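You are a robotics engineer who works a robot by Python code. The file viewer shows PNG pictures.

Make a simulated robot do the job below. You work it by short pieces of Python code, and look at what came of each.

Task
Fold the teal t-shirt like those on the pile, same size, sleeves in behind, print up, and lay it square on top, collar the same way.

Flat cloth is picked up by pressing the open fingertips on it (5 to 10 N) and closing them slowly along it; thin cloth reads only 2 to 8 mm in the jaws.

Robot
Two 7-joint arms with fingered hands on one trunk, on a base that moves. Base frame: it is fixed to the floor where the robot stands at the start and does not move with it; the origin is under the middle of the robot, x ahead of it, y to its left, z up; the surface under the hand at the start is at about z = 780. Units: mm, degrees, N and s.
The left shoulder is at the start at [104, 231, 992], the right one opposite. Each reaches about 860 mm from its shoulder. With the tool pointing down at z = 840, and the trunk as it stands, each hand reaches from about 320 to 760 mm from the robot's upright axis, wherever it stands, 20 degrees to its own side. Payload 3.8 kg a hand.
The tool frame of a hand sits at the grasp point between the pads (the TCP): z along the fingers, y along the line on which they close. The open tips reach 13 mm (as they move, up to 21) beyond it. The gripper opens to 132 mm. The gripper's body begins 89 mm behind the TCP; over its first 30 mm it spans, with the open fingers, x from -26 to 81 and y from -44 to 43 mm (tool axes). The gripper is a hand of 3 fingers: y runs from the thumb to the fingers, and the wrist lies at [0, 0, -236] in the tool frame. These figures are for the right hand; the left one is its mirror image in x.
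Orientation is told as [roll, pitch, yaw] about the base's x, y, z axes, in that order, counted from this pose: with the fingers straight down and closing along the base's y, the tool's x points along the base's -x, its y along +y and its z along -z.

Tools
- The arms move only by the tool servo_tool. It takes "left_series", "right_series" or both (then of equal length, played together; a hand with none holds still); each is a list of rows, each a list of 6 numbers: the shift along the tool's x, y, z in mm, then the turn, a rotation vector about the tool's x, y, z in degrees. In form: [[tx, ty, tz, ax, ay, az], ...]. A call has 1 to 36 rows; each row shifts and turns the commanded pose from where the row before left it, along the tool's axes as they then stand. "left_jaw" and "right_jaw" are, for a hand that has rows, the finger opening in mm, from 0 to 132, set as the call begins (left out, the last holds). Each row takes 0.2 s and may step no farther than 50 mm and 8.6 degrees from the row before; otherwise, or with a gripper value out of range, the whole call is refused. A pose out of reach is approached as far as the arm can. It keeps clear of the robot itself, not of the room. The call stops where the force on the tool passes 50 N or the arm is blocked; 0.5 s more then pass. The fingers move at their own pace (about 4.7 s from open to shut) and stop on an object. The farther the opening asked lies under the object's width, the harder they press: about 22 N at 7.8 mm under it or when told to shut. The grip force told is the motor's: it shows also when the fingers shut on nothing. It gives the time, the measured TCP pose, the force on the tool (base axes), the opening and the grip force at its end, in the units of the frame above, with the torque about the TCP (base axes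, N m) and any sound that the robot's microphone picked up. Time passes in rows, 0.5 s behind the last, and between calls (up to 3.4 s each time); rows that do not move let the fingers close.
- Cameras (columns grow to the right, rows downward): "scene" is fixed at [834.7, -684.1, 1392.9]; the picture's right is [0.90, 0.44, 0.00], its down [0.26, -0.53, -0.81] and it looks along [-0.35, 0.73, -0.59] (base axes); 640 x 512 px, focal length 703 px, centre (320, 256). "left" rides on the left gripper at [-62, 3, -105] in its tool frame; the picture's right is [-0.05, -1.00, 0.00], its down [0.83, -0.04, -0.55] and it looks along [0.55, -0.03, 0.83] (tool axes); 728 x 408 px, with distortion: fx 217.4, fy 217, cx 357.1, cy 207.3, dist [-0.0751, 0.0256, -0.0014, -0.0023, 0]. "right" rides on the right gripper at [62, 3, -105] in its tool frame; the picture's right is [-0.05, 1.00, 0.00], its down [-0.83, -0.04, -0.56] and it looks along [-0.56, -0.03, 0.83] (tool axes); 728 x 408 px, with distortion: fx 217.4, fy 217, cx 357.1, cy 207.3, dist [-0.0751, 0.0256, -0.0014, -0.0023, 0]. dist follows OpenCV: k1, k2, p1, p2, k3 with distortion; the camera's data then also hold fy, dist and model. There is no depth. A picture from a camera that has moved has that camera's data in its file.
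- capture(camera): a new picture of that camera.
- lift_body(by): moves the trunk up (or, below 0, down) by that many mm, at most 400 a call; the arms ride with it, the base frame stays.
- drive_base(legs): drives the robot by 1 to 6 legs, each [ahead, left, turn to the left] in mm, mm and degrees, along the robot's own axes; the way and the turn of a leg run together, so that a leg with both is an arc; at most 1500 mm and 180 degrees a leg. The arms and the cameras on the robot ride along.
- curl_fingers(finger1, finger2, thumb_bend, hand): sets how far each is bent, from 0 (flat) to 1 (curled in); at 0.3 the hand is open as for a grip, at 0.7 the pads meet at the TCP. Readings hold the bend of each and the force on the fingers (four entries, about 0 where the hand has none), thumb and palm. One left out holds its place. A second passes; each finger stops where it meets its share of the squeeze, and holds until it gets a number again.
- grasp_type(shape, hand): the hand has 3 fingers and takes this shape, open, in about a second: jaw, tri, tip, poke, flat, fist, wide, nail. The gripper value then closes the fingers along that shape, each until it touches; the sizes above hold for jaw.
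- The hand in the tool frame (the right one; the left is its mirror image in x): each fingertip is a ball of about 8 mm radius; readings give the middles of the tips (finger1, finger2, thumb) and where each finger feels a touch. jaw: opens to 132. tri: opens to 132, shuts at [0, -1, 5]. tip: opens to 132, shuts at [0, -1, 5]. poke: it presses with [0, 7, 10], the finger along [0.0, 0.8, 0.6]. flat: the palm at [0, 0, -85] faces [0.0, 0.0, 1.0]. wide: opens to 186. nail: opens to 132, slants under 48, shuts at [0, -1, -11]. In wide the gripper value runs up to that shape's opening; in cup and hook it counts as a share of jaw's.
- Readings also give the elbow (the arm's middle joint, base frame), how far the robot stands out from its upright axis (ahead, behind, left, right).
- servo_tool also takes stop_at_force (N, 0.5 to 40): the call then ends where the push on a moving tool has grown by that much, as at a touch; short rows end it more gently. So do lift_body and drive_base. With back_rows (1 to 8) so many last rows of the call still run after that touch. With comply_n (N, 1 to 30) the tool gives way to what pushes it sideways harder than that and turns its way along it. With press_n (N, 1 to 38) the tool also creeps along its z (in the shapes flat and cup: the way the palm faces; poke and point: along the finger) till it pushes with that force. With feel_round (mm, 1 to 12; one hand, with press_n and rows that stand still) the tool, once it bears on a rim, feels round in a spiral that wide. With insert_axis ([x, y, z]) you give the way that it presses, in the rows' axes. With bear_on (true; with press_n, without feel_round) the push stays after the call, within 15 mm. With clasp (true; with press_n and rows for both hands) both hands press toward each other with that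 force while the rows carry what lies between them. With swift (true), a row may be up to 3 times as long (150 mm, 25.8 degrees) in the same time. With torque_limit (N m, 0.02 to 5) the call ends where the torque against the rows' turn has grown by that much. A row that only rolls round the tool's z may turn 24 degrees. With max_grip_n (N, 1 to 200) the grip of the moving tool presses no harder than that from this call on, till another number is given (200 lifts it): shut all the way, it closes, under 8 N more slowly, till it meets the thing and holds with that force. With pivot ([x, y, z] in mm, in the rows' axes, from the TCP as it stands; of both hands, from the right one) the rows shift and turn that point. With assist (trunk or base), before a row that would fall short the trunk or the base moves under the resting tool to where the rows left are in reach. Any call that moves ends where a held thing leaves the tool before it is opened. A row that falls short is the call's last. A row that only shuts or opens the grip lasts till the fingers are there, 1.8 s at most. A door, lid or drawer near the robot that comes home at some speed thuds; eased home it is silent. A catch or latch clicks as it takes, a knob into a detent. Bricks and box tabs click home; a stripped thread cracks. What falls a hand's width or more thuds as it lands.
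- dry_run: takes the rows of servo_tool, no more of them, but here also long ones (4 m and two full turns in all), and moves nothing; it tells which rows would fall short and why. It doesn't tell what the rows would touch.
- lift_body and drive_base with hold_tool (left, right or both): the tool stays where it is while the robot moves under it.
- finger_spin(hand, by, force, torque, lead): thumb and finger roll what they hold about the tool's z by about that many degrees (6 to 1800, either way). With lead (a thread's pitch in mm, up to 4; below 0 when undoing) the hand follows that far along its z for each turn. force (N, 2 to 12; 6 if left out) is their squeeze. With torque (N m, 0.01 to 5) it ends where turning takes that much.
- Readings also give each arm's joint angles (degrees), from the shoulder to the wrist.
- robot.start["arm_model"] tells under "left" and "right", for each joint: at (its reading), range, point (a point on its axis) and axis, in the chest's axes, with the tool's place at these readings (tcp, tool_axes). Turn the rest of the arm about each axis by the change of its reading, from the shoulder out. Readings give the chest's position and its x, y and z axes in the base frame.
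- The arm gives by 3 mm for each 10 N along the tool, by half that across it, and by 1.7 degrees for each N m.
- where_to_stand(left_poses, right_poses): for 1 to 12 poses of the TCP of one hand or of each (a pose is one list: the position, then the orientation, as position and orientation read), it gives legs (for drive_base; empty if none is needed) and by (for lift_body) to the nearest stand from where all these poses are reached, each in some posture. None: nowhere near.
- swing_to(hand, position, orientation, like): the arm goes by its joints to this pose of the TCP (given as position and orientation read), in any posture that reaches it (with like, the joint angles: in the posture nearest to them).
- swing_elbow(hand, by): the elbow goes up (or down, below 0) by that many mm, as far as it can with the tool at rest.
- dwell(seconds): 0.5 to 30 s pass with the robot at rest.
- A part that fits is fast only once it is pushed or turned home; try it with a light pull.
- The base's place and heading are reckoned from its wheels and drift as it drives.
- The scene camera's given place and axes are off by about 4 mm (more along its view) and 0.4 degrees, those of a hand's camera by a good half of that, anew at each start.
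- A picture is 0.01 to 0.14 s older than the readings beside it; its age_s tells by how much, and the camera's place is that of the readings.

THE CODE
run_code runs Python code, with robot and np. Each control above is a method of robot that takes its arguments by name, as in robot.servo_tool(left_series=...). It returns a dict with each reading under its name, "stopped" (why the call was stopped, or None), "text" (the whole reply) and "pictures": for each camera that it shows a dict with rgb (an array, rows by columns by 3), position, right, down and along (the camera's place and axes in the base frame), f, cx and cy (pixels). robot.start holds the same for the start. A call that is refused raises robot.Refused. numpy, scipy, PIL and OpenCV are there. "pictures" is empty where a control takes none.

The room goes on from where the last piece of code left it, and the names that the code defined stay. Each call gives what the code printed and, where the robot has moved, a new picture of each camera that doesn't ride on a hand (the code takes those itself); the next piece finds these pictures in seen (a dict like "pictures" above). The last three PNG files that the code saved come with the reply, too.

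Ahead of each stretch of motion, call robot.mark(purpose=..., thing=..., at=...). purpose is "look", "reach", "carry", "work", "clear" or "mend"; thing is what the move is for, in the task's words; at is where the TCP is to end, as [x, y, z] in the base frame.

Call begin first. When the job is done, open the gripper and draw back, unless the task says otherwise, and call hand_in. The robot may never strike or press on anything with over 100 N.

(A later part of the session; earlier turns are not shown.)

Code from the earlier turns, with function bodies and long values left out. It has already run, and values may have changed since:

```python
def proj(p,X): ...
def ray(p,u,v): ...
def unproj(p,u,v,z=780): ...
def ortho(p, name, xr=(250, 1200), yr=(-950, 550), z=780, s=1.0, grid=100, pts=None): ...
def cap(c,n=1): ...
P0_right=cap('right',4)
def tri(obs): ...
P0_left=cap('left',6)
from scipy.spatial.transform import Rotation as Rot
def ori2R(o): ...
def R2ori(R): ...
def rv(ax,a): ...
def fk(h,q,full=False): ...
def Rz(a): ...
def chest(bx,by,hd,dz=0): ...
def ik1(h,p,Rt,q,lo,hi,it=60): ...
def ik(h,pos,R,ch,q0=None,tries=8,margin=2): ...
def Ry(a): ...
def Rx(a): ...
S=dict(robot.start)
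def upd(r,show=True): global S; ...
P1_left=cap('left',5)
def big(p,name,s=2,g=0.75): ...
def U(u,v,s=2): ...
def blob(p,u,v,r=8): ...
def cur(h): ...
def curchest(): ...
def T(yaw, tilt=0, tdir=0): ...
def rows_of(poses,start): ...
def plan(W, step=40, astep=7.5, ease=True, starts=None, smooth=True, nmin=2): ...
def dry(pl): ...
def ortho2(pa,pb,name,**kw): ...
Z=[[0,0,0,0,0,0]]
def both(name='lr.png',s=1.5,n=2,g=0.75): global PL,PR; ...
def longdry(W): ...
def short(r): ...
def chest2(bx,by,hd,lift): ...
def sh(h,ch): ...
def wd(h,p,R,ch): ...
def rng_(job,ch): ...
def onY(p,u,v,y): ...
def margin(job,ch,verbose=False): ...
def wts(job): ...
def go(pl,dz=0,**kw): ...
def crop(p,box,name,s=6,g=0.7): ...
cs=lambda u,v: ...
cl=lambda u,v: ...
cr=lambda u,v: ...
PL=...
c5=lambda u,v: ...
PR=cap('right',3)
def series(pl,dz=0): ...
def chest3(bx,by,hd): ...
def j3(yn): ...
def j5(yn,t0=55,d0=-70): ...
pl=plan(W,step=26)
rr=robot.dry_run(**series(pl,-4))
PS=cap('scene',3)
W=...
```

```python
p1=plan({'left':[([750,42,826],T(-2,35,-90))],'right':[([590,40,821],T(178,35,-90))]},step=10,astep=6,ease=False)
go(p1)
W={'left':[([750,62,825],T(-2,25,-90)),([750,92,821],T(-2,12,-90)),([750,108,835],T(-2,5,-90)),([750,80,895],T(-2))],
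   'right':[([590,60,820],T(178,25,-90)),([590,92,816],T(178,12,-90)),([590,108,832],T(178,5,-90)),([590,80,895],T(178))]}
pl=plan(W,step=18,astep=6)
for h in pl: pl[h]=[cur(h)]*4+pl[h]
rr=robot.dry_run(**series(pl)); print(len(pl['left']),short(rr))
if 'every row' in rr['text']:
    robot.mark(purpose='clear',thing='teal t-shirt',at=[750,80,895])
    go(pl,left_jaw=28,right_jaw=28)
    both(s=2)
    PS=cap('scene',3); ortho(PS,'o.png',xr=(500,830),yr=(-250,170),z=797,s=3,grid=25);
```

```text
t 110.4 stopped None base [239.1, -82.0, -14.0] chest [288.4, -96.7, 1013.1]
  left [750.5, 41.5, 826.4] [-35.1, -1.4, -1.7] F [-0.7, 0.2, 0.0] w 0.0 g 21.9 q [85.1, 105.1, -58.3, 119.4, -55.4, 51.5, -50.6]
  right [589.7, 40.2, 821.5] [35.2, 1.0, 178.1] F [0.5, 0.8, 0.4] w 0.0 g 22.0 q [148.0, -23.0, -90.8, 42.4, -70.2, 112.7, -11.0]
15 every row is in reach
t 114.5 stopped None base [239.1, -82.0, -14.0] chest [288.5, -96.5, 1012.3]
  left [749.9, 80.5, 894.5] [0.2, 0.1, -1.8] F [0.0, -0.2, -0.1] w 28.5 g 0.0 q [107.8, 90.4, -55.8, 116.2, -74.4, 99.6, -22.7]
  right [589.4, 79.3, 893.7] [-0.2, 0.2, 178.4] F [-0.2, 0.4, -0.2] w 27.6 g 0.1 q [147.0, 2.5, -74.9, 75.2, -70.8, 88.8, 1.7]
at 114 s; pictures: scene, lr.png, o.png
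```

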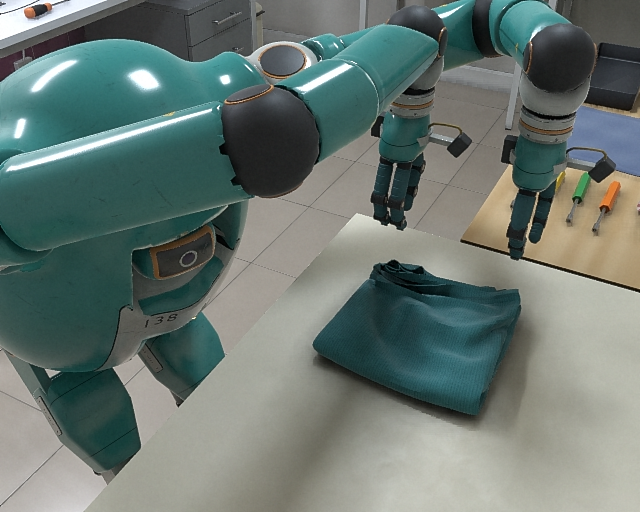

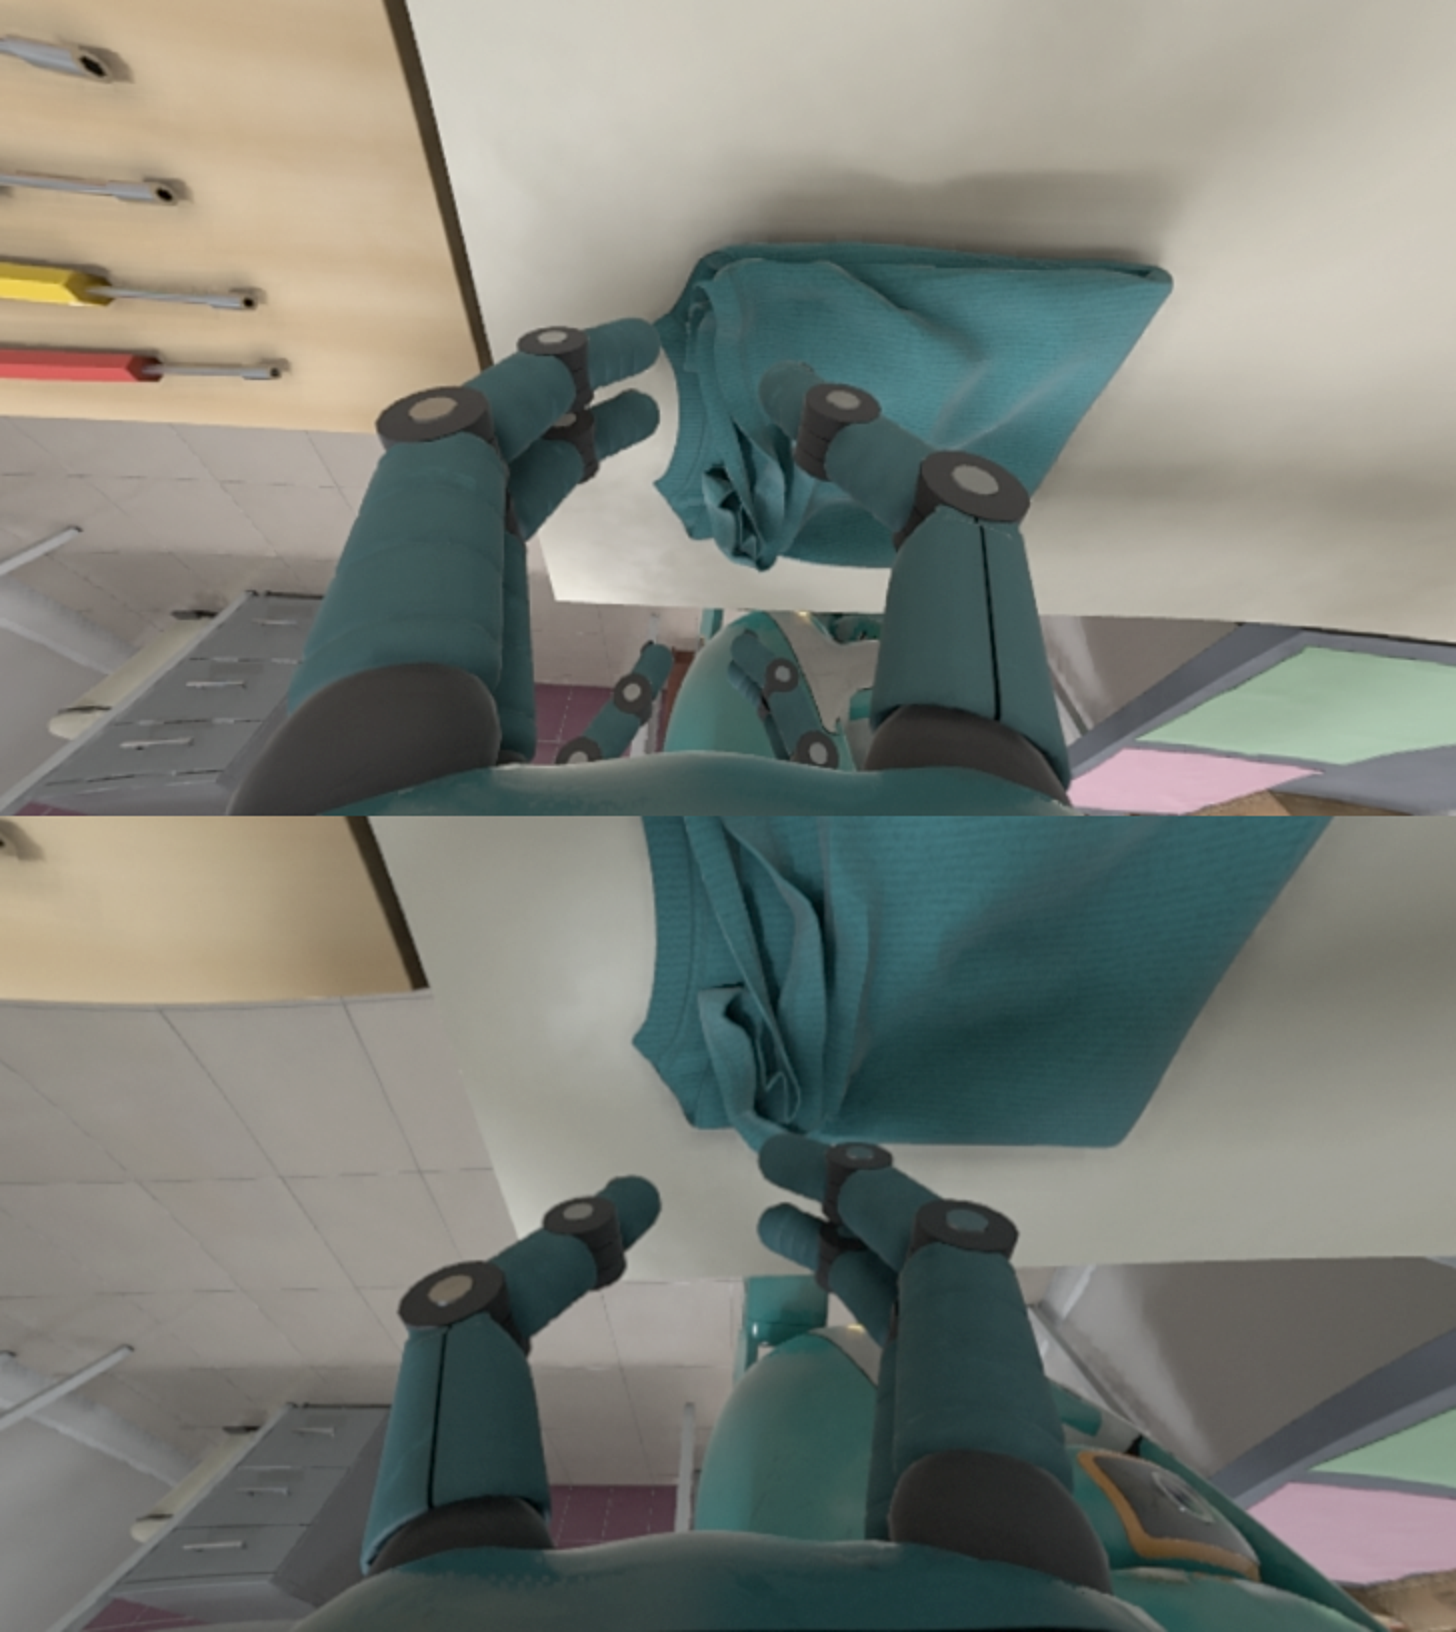

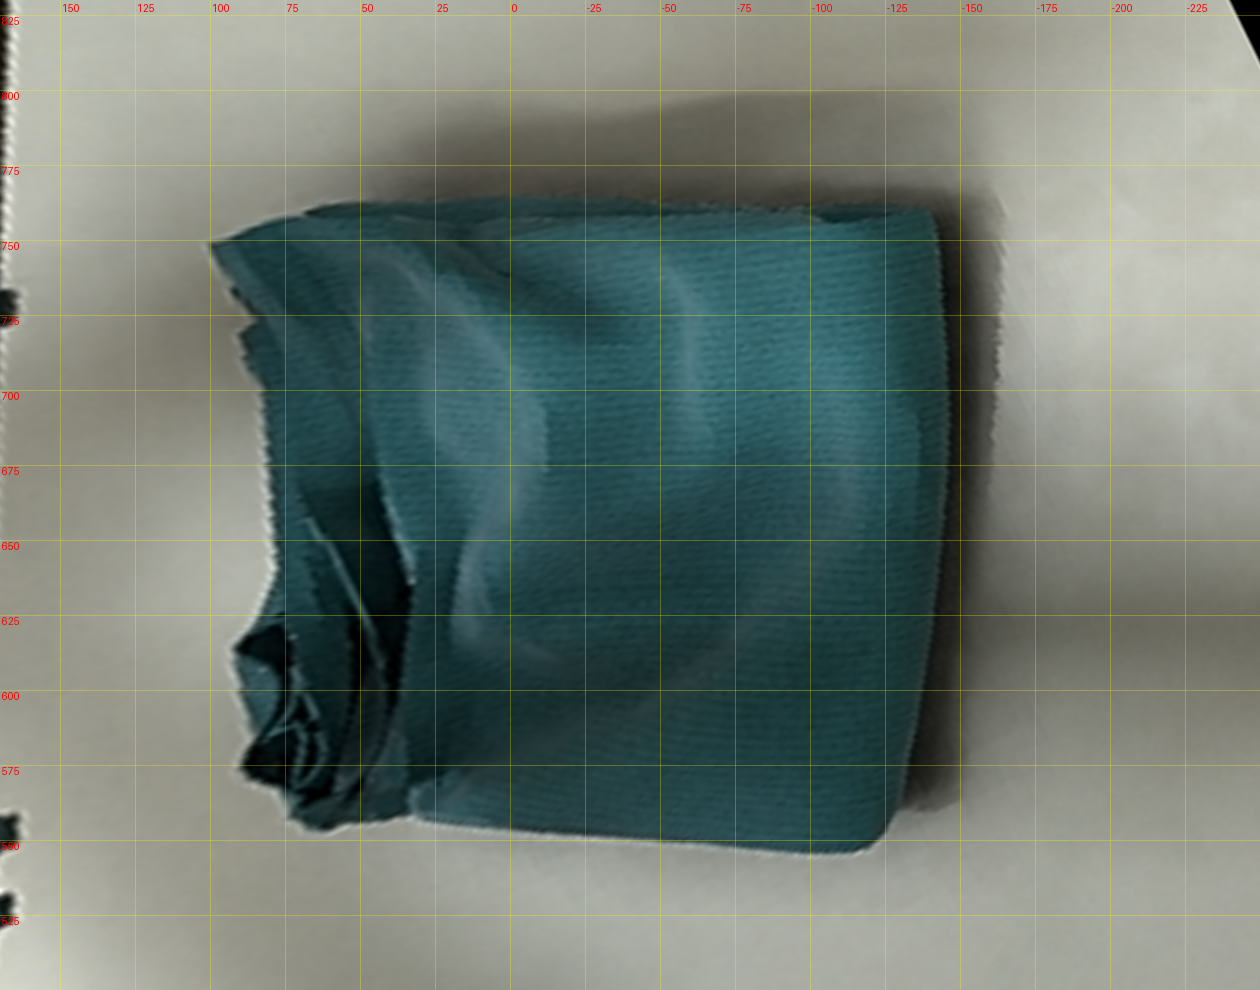

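```python
robot.mark(purpose='reach',thing='teal t-shirt',at=[745,-128,800])
pl=plan({'left':[([746,-60,885],T(-3)),([745,-129,850],T(-3))],'right':[([583,-55,885],T(176)),([580,-119,850],T(176))]})
rr=robot.dry_run(**series(pl)); print(len(pl['left']),short(rr))
if 'every row' in rr['text']:
    go(pl)
    both(s=2,n=3)
    ortho2(PL,PR,'o.png',xr=(520,800),yr=(-200,150),z=796,s=3,grid=25);
```

```text
8 every row is in reach
t 116.6 stopped None base [239.1, -82.0, -14.0] chest [288.4, -96.5, 1012.8]
  left [744.8, -128.9, 849.9] [0.3, 0.3, -2.8] F [0.1, 0.1, -0.2] w 28.5 g 0.0 q [115.5, 53.5, -63.9, 101.8, -85.0, 99.5, -3.4]
  right [579.4, -118.9, 850.4] [-0.2, -0.2, 176.1] F [0.2, 0.5, -0.1] w 27.6 g 0.1 q [134.7, 36.0, -78.5, 116.4, -75.4, 83.9, 8.5]
at 117 s; pictures: scene, lr.png, o.png
```

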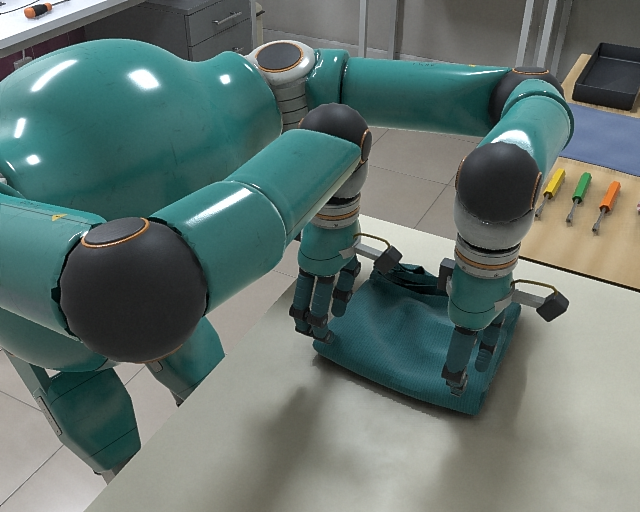

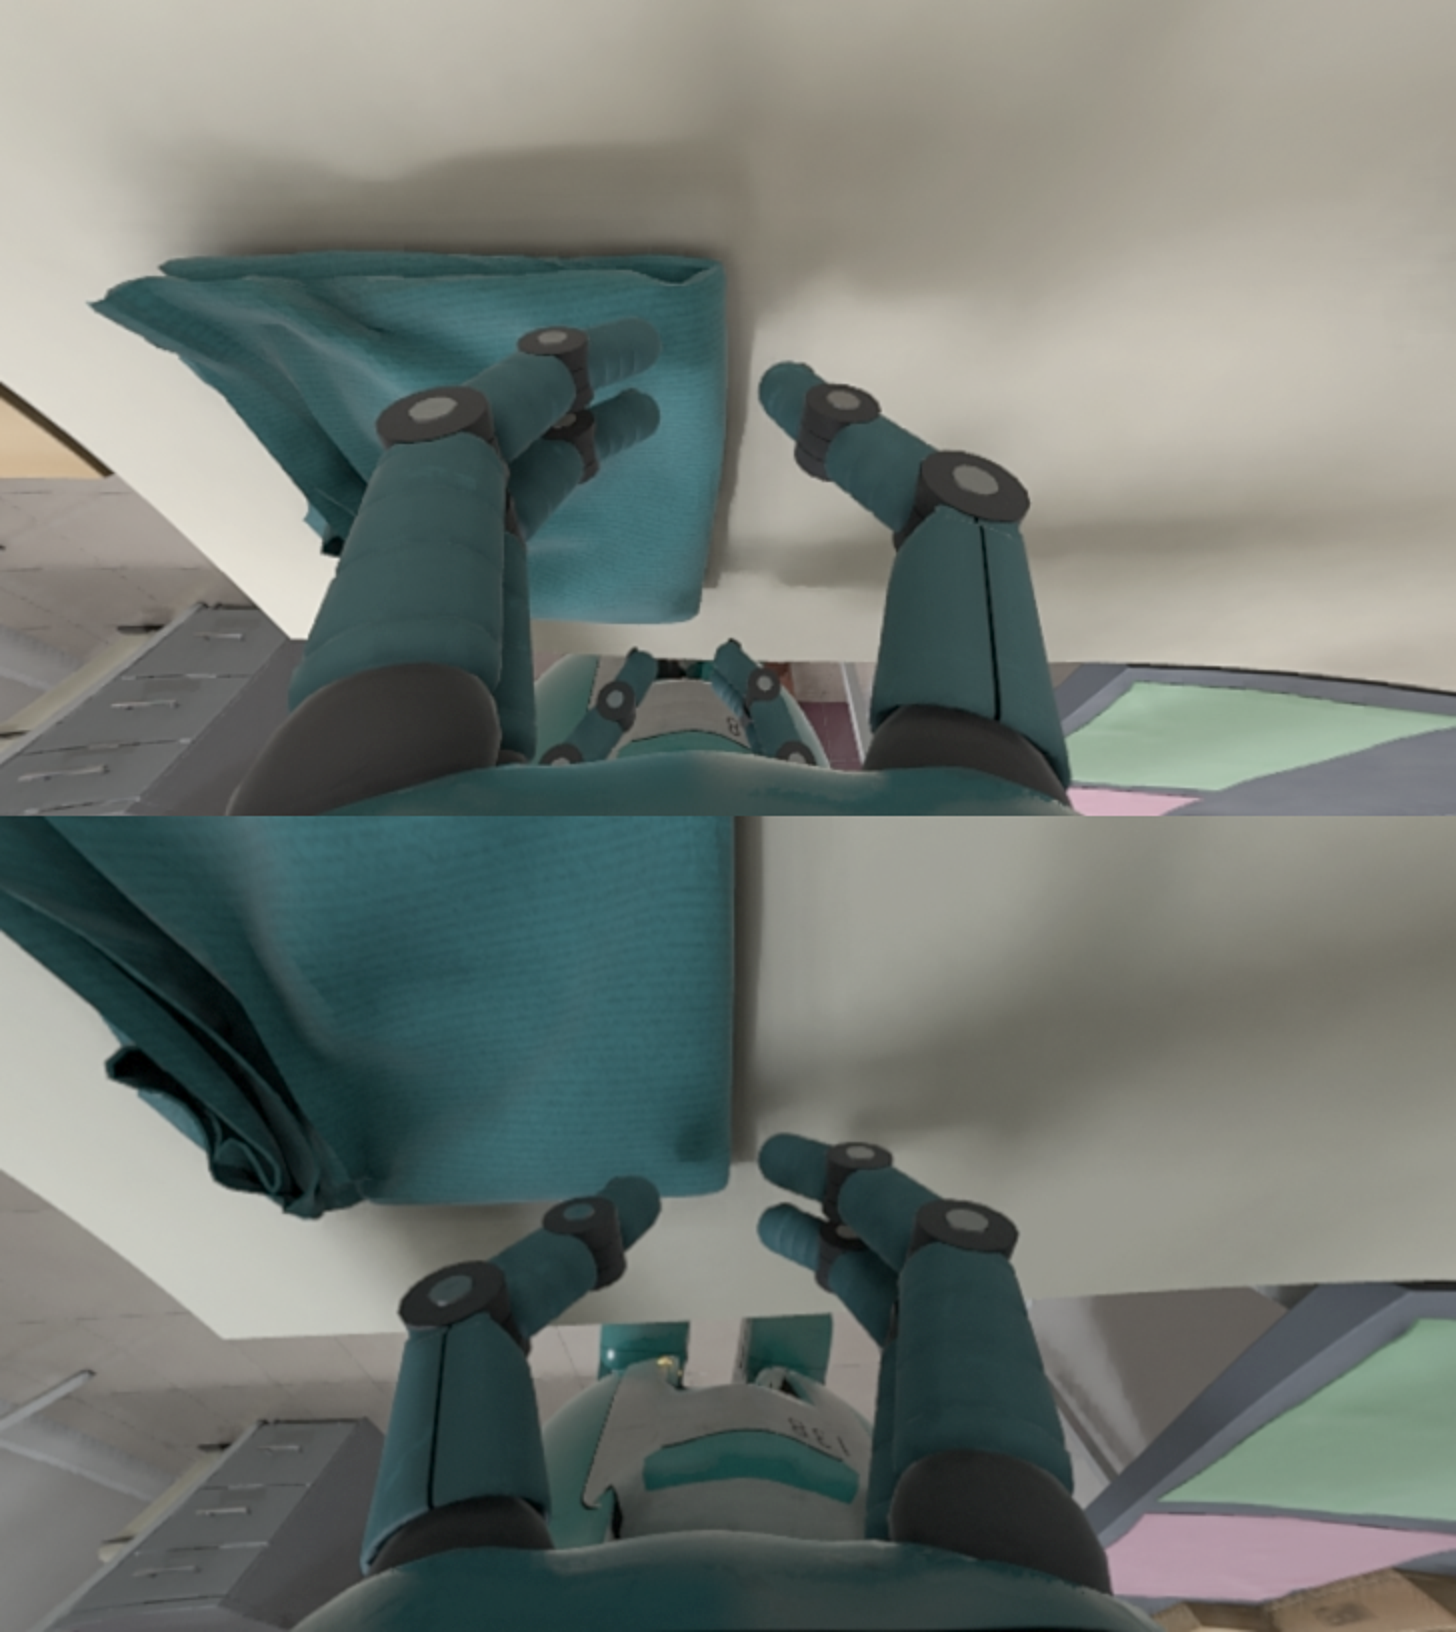

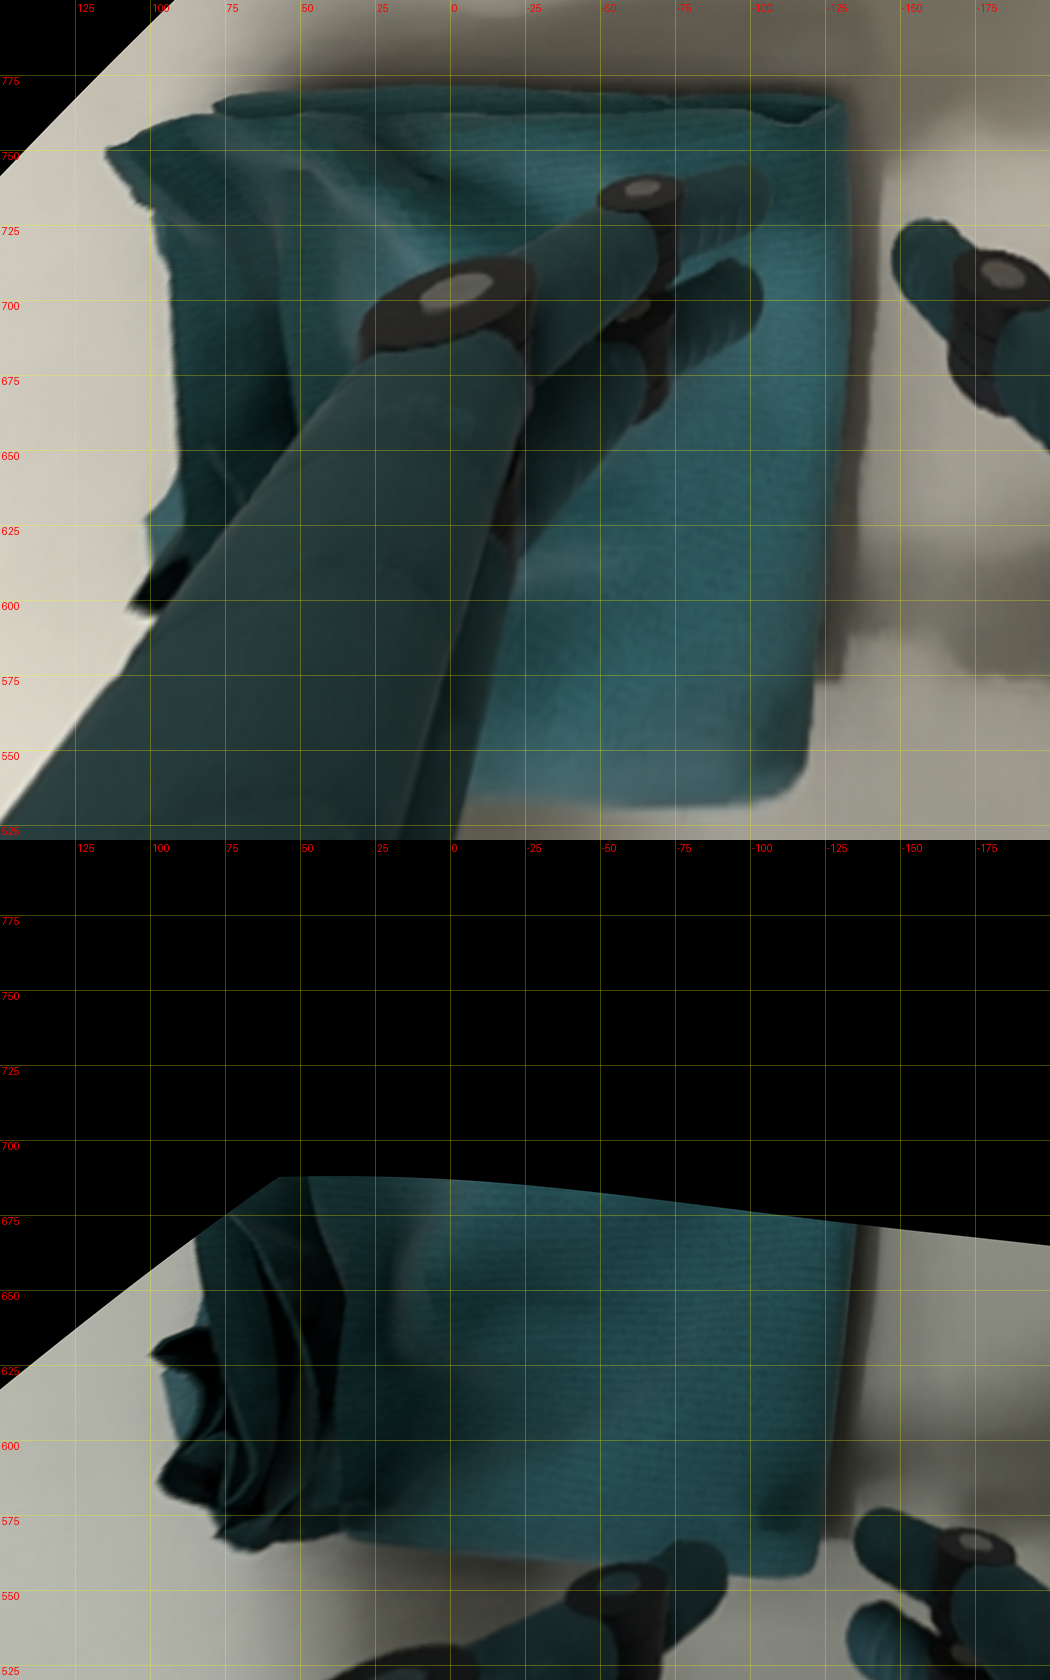

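```python
pl=plan({'left':[([745,-123,809],T(-3))],'right':[([582,-115,812],T(176))]},step=16,ease=False)
go(pl)
upd(robot.servo_tool(left_series=Z*6,right_series=Z*6,press_n=6))
both('a.png',s=1.6,n=1)
```

```text
t 117.7 stopped None base [239.1, -82.0, -14.0] chest [288.4, -96.6, 1012.8]
  left [744.7, -124.4, 809.7] [-0.3, 0.0, -3.3] F [0.4, -0.2, 0.4] w 28.5 g 0.1 q [111.1, 54.1, -65.4, 104.1, -89.0, 95.6, -3.9]
  right [581.7, -115.4, 812.5] [0.3, 0.1, 175.7] F [0.2, -0.1, 0.4] w 27.6 g 0.1 q [131.7, 33.7, -81.8, 116.4, -80.5, 81.7, 10.3]
t 119.2 stopped None base [239.1, -82.0, -14.0] chest [288.1, -96.4, 1012.8]
  left [744.9, -124.2, 802.6] [-0.2, 0.0, -3.3] F [0.2, 0.6, 6.2] w 28.5 g 0.2 q [110.4, 53.9, -65.8, 104.1, -89.8, 95.1, -3.9]
  right [581.7, -114.6, 803.8] [0.1, 0.2, 175.6] F [0.2, 0.2, 3.3] w 27.9 g 0.1 q [130.9, 33.3, -82.5, 116.5, -81.9, 81.0, 10.6]
at 119 s; pictures: scene, a.png
```

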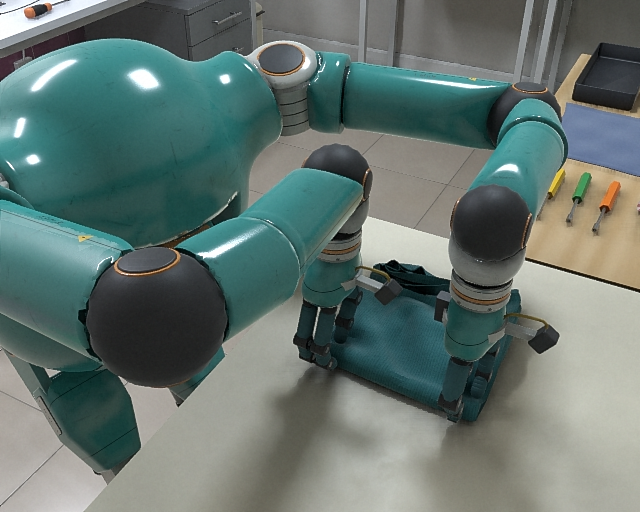

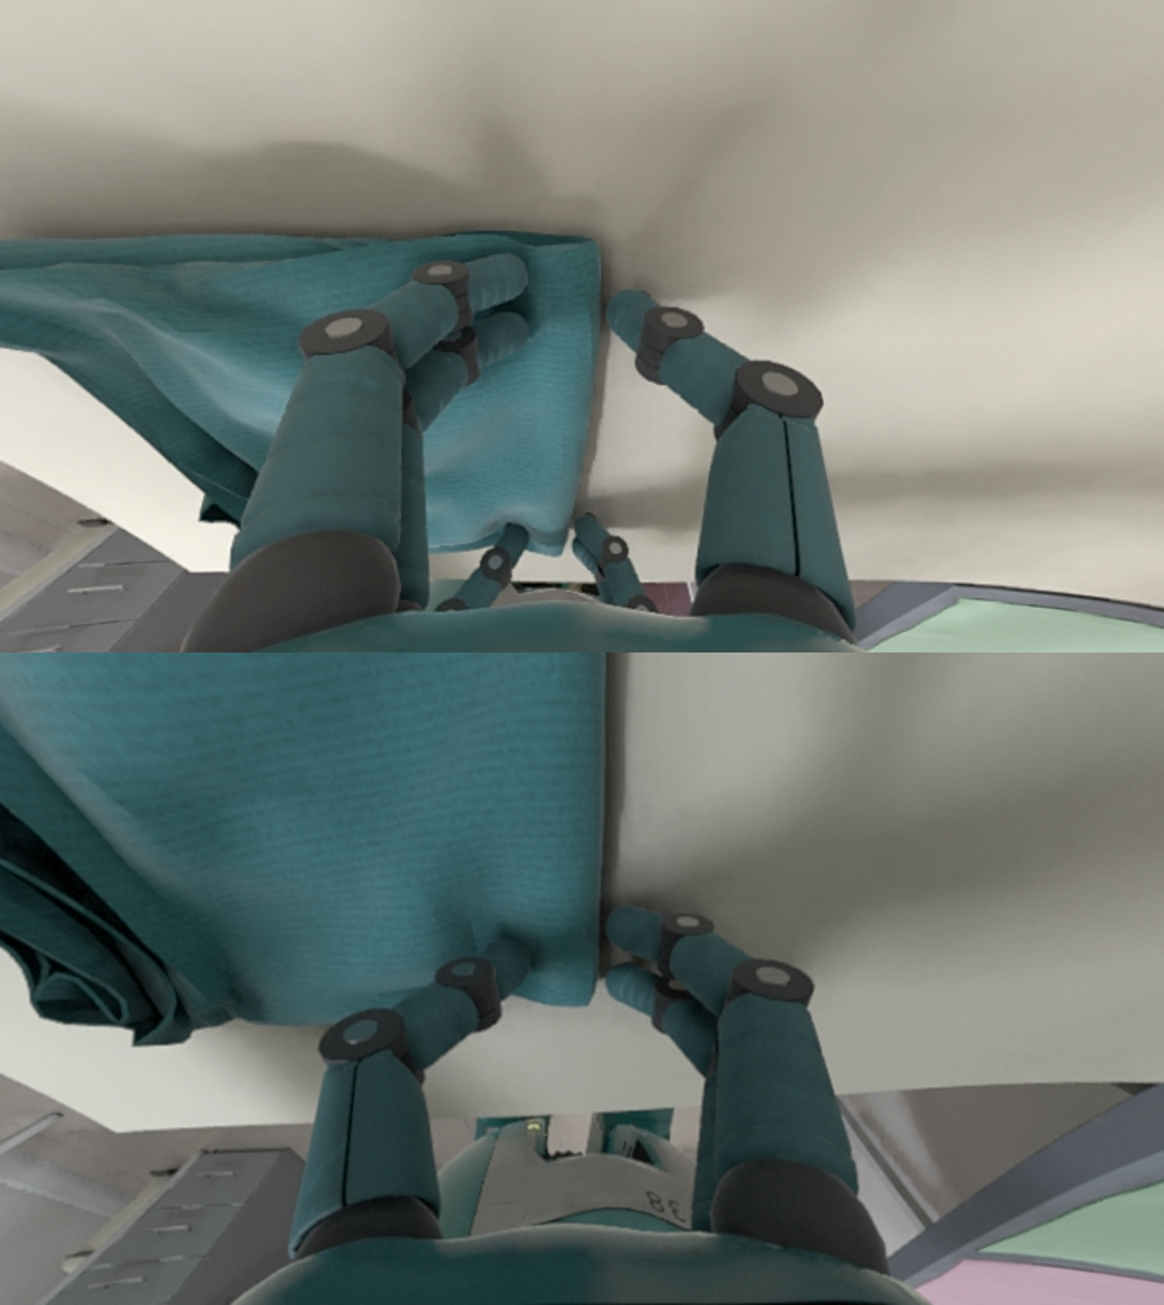

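```python
def turnrows(h,R,n):
    v=Rot.from_matrix(cur(h)[1].T@R).as_rotvec(degrees=True)/n; return [[0,0,0,*map(float,v)]]*n
robot.mark(purpose='work',thing='teal t-shirt',at=[745,-110,800])
upd(robot.servo_tool(left_series=turnrows('left',T(-3,6,87),2)+Z*3,right_series=turnrows('right',T(176,4,86),2)+Z*3,press_n=9))
upd(robot.servo_tool(left_series=[[0,2.6,0,0,0,0]]*5+Z*4,right_series=[[0,-2.6,0,0,0,0]]*5+Z*4,press_n=8,left_jaw=0,right_jaw=0))
both(s=2)
```

```text
t 120.7 stopped None base [239.1, -82.0, -14.0] chest [287.8, -96.8, 1012.6]
  left [744.7, -124.2, 798.9] [6.2, -0.1, -3.0] F [0.3, -0.8, 8.0] w 29.4 g 0.1 q [112.7, 49.9, -68.6, 100.6, -90.2, 99.9, -2.8]
  right [582.0, -114.6, 800.8] [-4.2, 0.0, 176.0] F [-0.3, -0.9, 7.8] w 26.7 g 0.0 q [128.6, 36.2, -81.6, 118.8, -83.7, 77.9, 9.6]
t 122.8 stopped None base [239.2, -82.0, -14.0] chest [288.0, -96.7, 1012.6]
  left [744.9, -111.6, 800.5] [6.0, -0.1, -3.0] F [-0.3, -0.8, 5.8] w 1.9 g 22.6 q [112.1, 52.3, -68.1, 102.7, -89.8, 99.8, -3.1]
  right [582.9, -101.4, 801.0] [-4.0, 0.0, 176.1] F [0.6, 0.0, 7.7] w 6.2 g 21.1 q [129.1, 33.7, -81.5, 116.9, -83.7, 78.2, 10.2]
at 123 s; pictures: scene, lr.png
```

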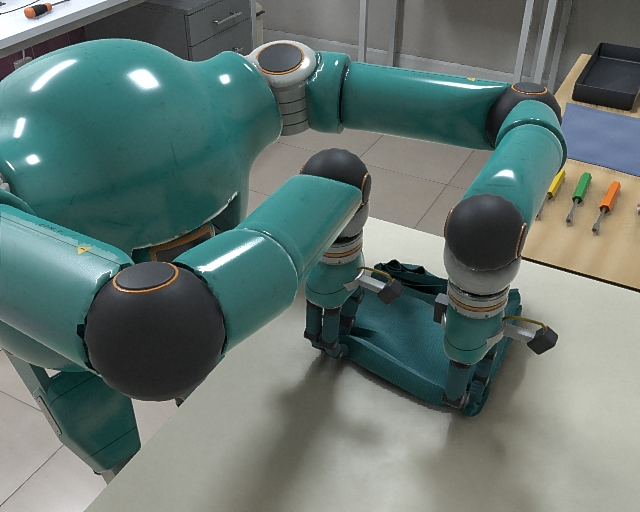

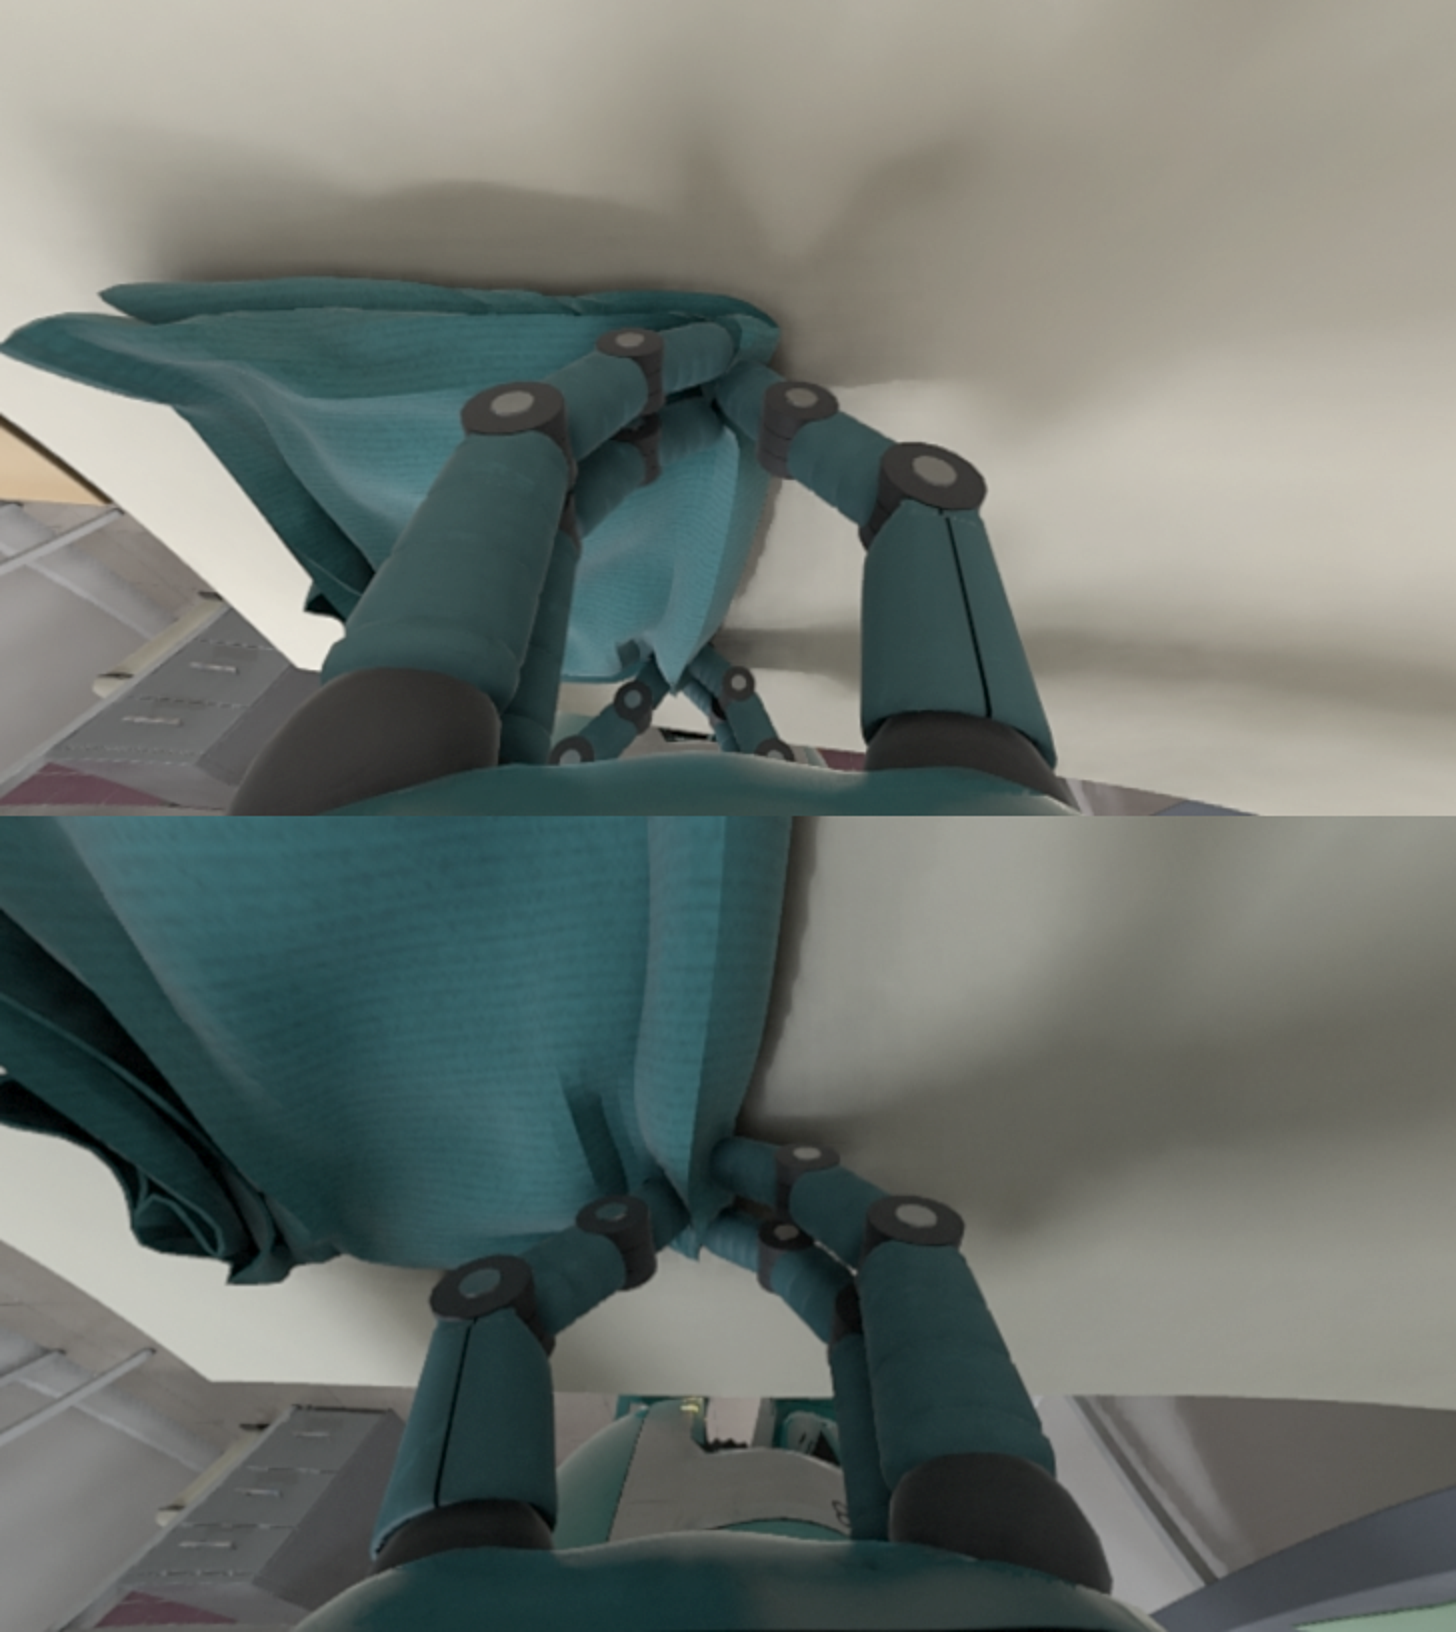

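```python
PS=cap('scene',2)
bx,by,hd=S['robot x, y, heading']
ortho(PS,'o.png',xr=(0,600),yr=(-500,300),z=780,s=1.5,grid=50,pts=[(bx,by)]+[(bx+125*np.cos(a),by+125*np.sin(a)) for a in np.linspace(0,6.28,24)])
def j5(t0=55,d0=-90,y0=-690):
    return [('left',[952,y0,1075],T(-2,t0,d0)),('right',[790,y0+4,1075],T(178,t0,d0)),('left',[952,-560,945],T(-2,42,-90)),('right',[790,-556,945],T(178,42,-90)),('left',[952,-450,866],T(-2,35,-90)),('right',[790,-446,866],T(178,35,-90)),('left',[952,-385,865],T(-2,10,-90)),('right',[790,-385,865],T(178,10,-90))]
for b in [(300,-200,-35),(300,-200,-40),(290,-210,-38),(300,-230,-35),(280,-230,-35),(290,-180,-40)]:
    ch=chest3(*b); print(b,[ (margin(j5(t,d),ch),round(rng_(j5(t,d),ch)[1])) for t,d in [(55,-90),(65,-90),(60,-75)]])
```

```text
(300, -200, -35) [(-1, 641), (12, 618), (12, 598)]
(300, -200, -40) [(12, 621), (12, 598), (12, 579)]
(290, -210, -38) [(-1, 629), (12, 607), (12, 585)]
(300, -230, -35) [(6, 621), (6, 599), (12, 577)]
(280, -230, -35) [(-1, 636), (12, 613), (12, 591)]
(290, -180, -40) [(-1, 641), (12, 618), (12, 598)]
at 123 s; pictures: o.png
```

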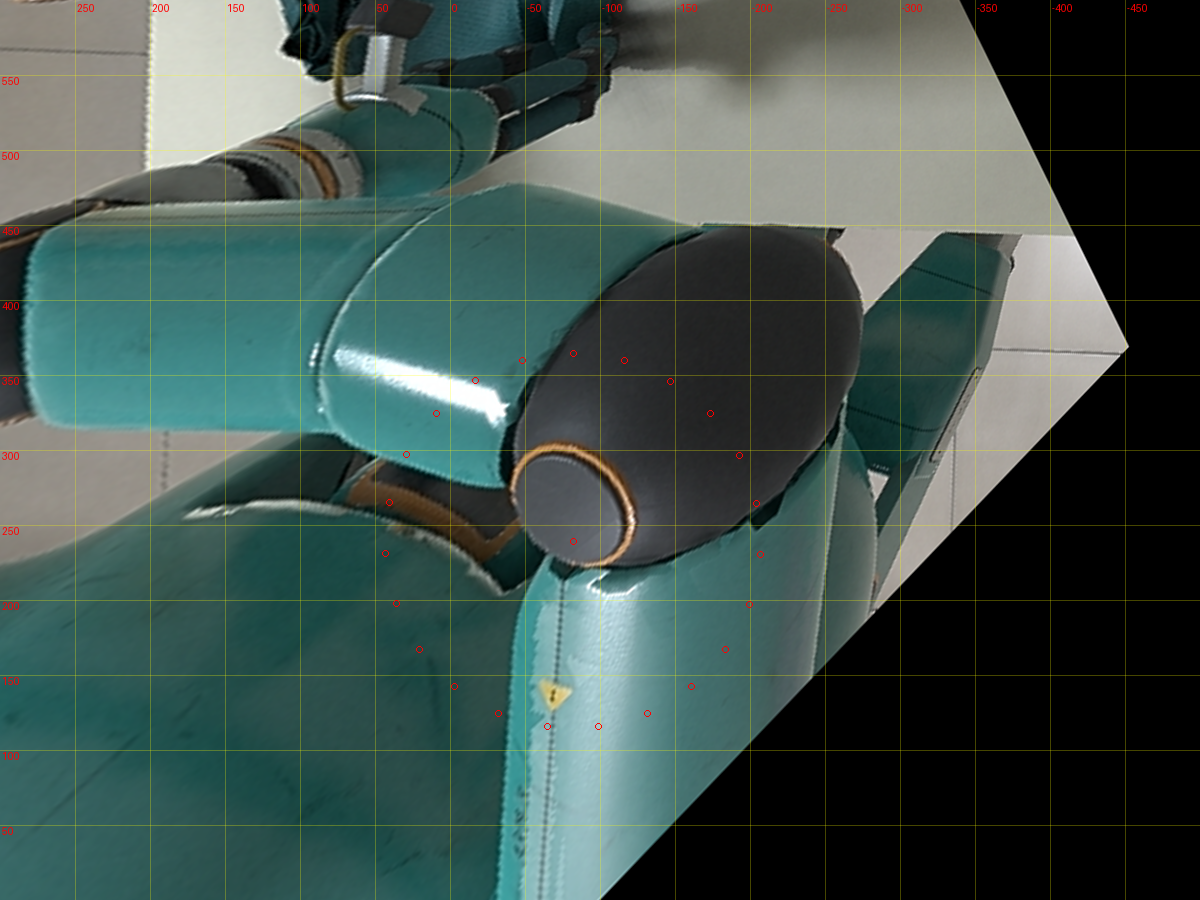

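```python
print('legs',unproj(P0_left,*U(863,478),0).round(),unproj(P0_right,*U(645,115),0).round(),unproj(P1_left,*U(908,518),0).round())
print('feet',[unproj(P0_left,*U(u,v),20).round().tolist() for u,v in [(678,336),(714,336),(752,338),(784,340)]])
path=[(-112,835,0),(-135,900,12),(-175,980,30),(-230,1050,45),(-290,1085,52)]
W={'left':[([745,y,z],T(-3,t,-93)) for y,z,t in path],'right':[([582,y+10,z+2],T(176,t,-93)) for y,z,t in path]}
pl=plan(W,step=26)
rr=robot.dry_run(**series(pl,-4)); print(len(pl['left']),short(rr))
```

```text
legs [-410. -504.    0.] [ 380. -519.    0.] [-420. -881.    0.]
feet [[108.0, 147.0, 20.0], [112.0, 48.0, 20.0], [111.0, -57.0, 20.0], [109.0, -147.0, 20.0]]
16 right hand would fall short: row 12, 13, 14, 15 (row 12: joint 1, 6 at its end (1 is at the shoulder); short by 20.0 mm and 3.0 degrees; the last pose
at 123 s; pictures: scene
```

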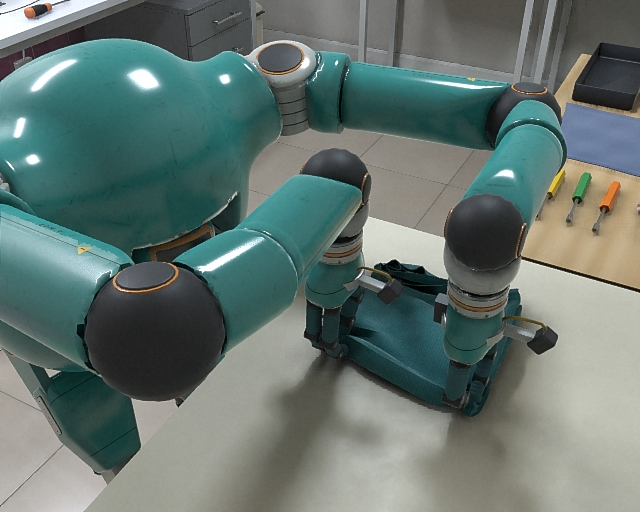

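```python
def pair(cx,cy,z,rot,t,d=None,half=81.3):
    # centre of the two grips, line of grips turned by rot from +x; hands tilted by t across that line
    u=np.array([np.cos(np.radians(rot)),np.sin(np.radians(rot)),0]); c=np.array([cx,cy,z],float)
    d=rot-90 if d is None else d
    return (c+half*u,T(rot+.5,t,d)),(c-half*u+np.array([0,0,2.]),T(rot+179.5,t,d))
def WW(L):
    P=[pair(*a) for a in L]; return {'left':[p[0] for p in P],'right':[p[1] for p in P]}
print(np.linalg.norm(cur('left')[0]-cur('right')[0]))
W=WW([(664,-106,835,-3.5,0),(668,-106,900,-2,10),(690,-110,970,4,24),(740,-120,1035,12,38),(820,-140,1088,22,52)])
pl=plan(W,step=26)
rr=robot.dry_run(**series(pl,-4)); print(len(pl['left']),short(rr))
if 'every row' in rr['text']:
    robot.mark(purpose='carry',thing='teal t-shirt',at=[952,-445,866])
    go(pl,dz=-4)
    both(s=2)
    PS=cap('scene',2); big(PS,'s.png')
```

```text
162.32156357058665
17 every row is in reach
t 127.0 stopped None base [239.1, -82.0, -14.0] chest [288.6, -96.7, 1012.7]
  left [896.4, -107.5, 1088.7] [-52.3, 0.4, 22.6] F [0.1, -0.3, -0.1] w 0.9 g 21.5 q [112.2, 71.7, -38.7, 88.0, -78.2, 72.2, -6.1]
  right [745.3, -169.9, 1090.6] [52.2, 0.2, -158.1] F [0.3, 1.3, -0.7] w 5.0 g 22.4 q [169.2, 12.8, -104.5, 61.9, -79.2, 114.4, -61.2]
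at 128 s; pictures: scene, lr.png, s.png
```

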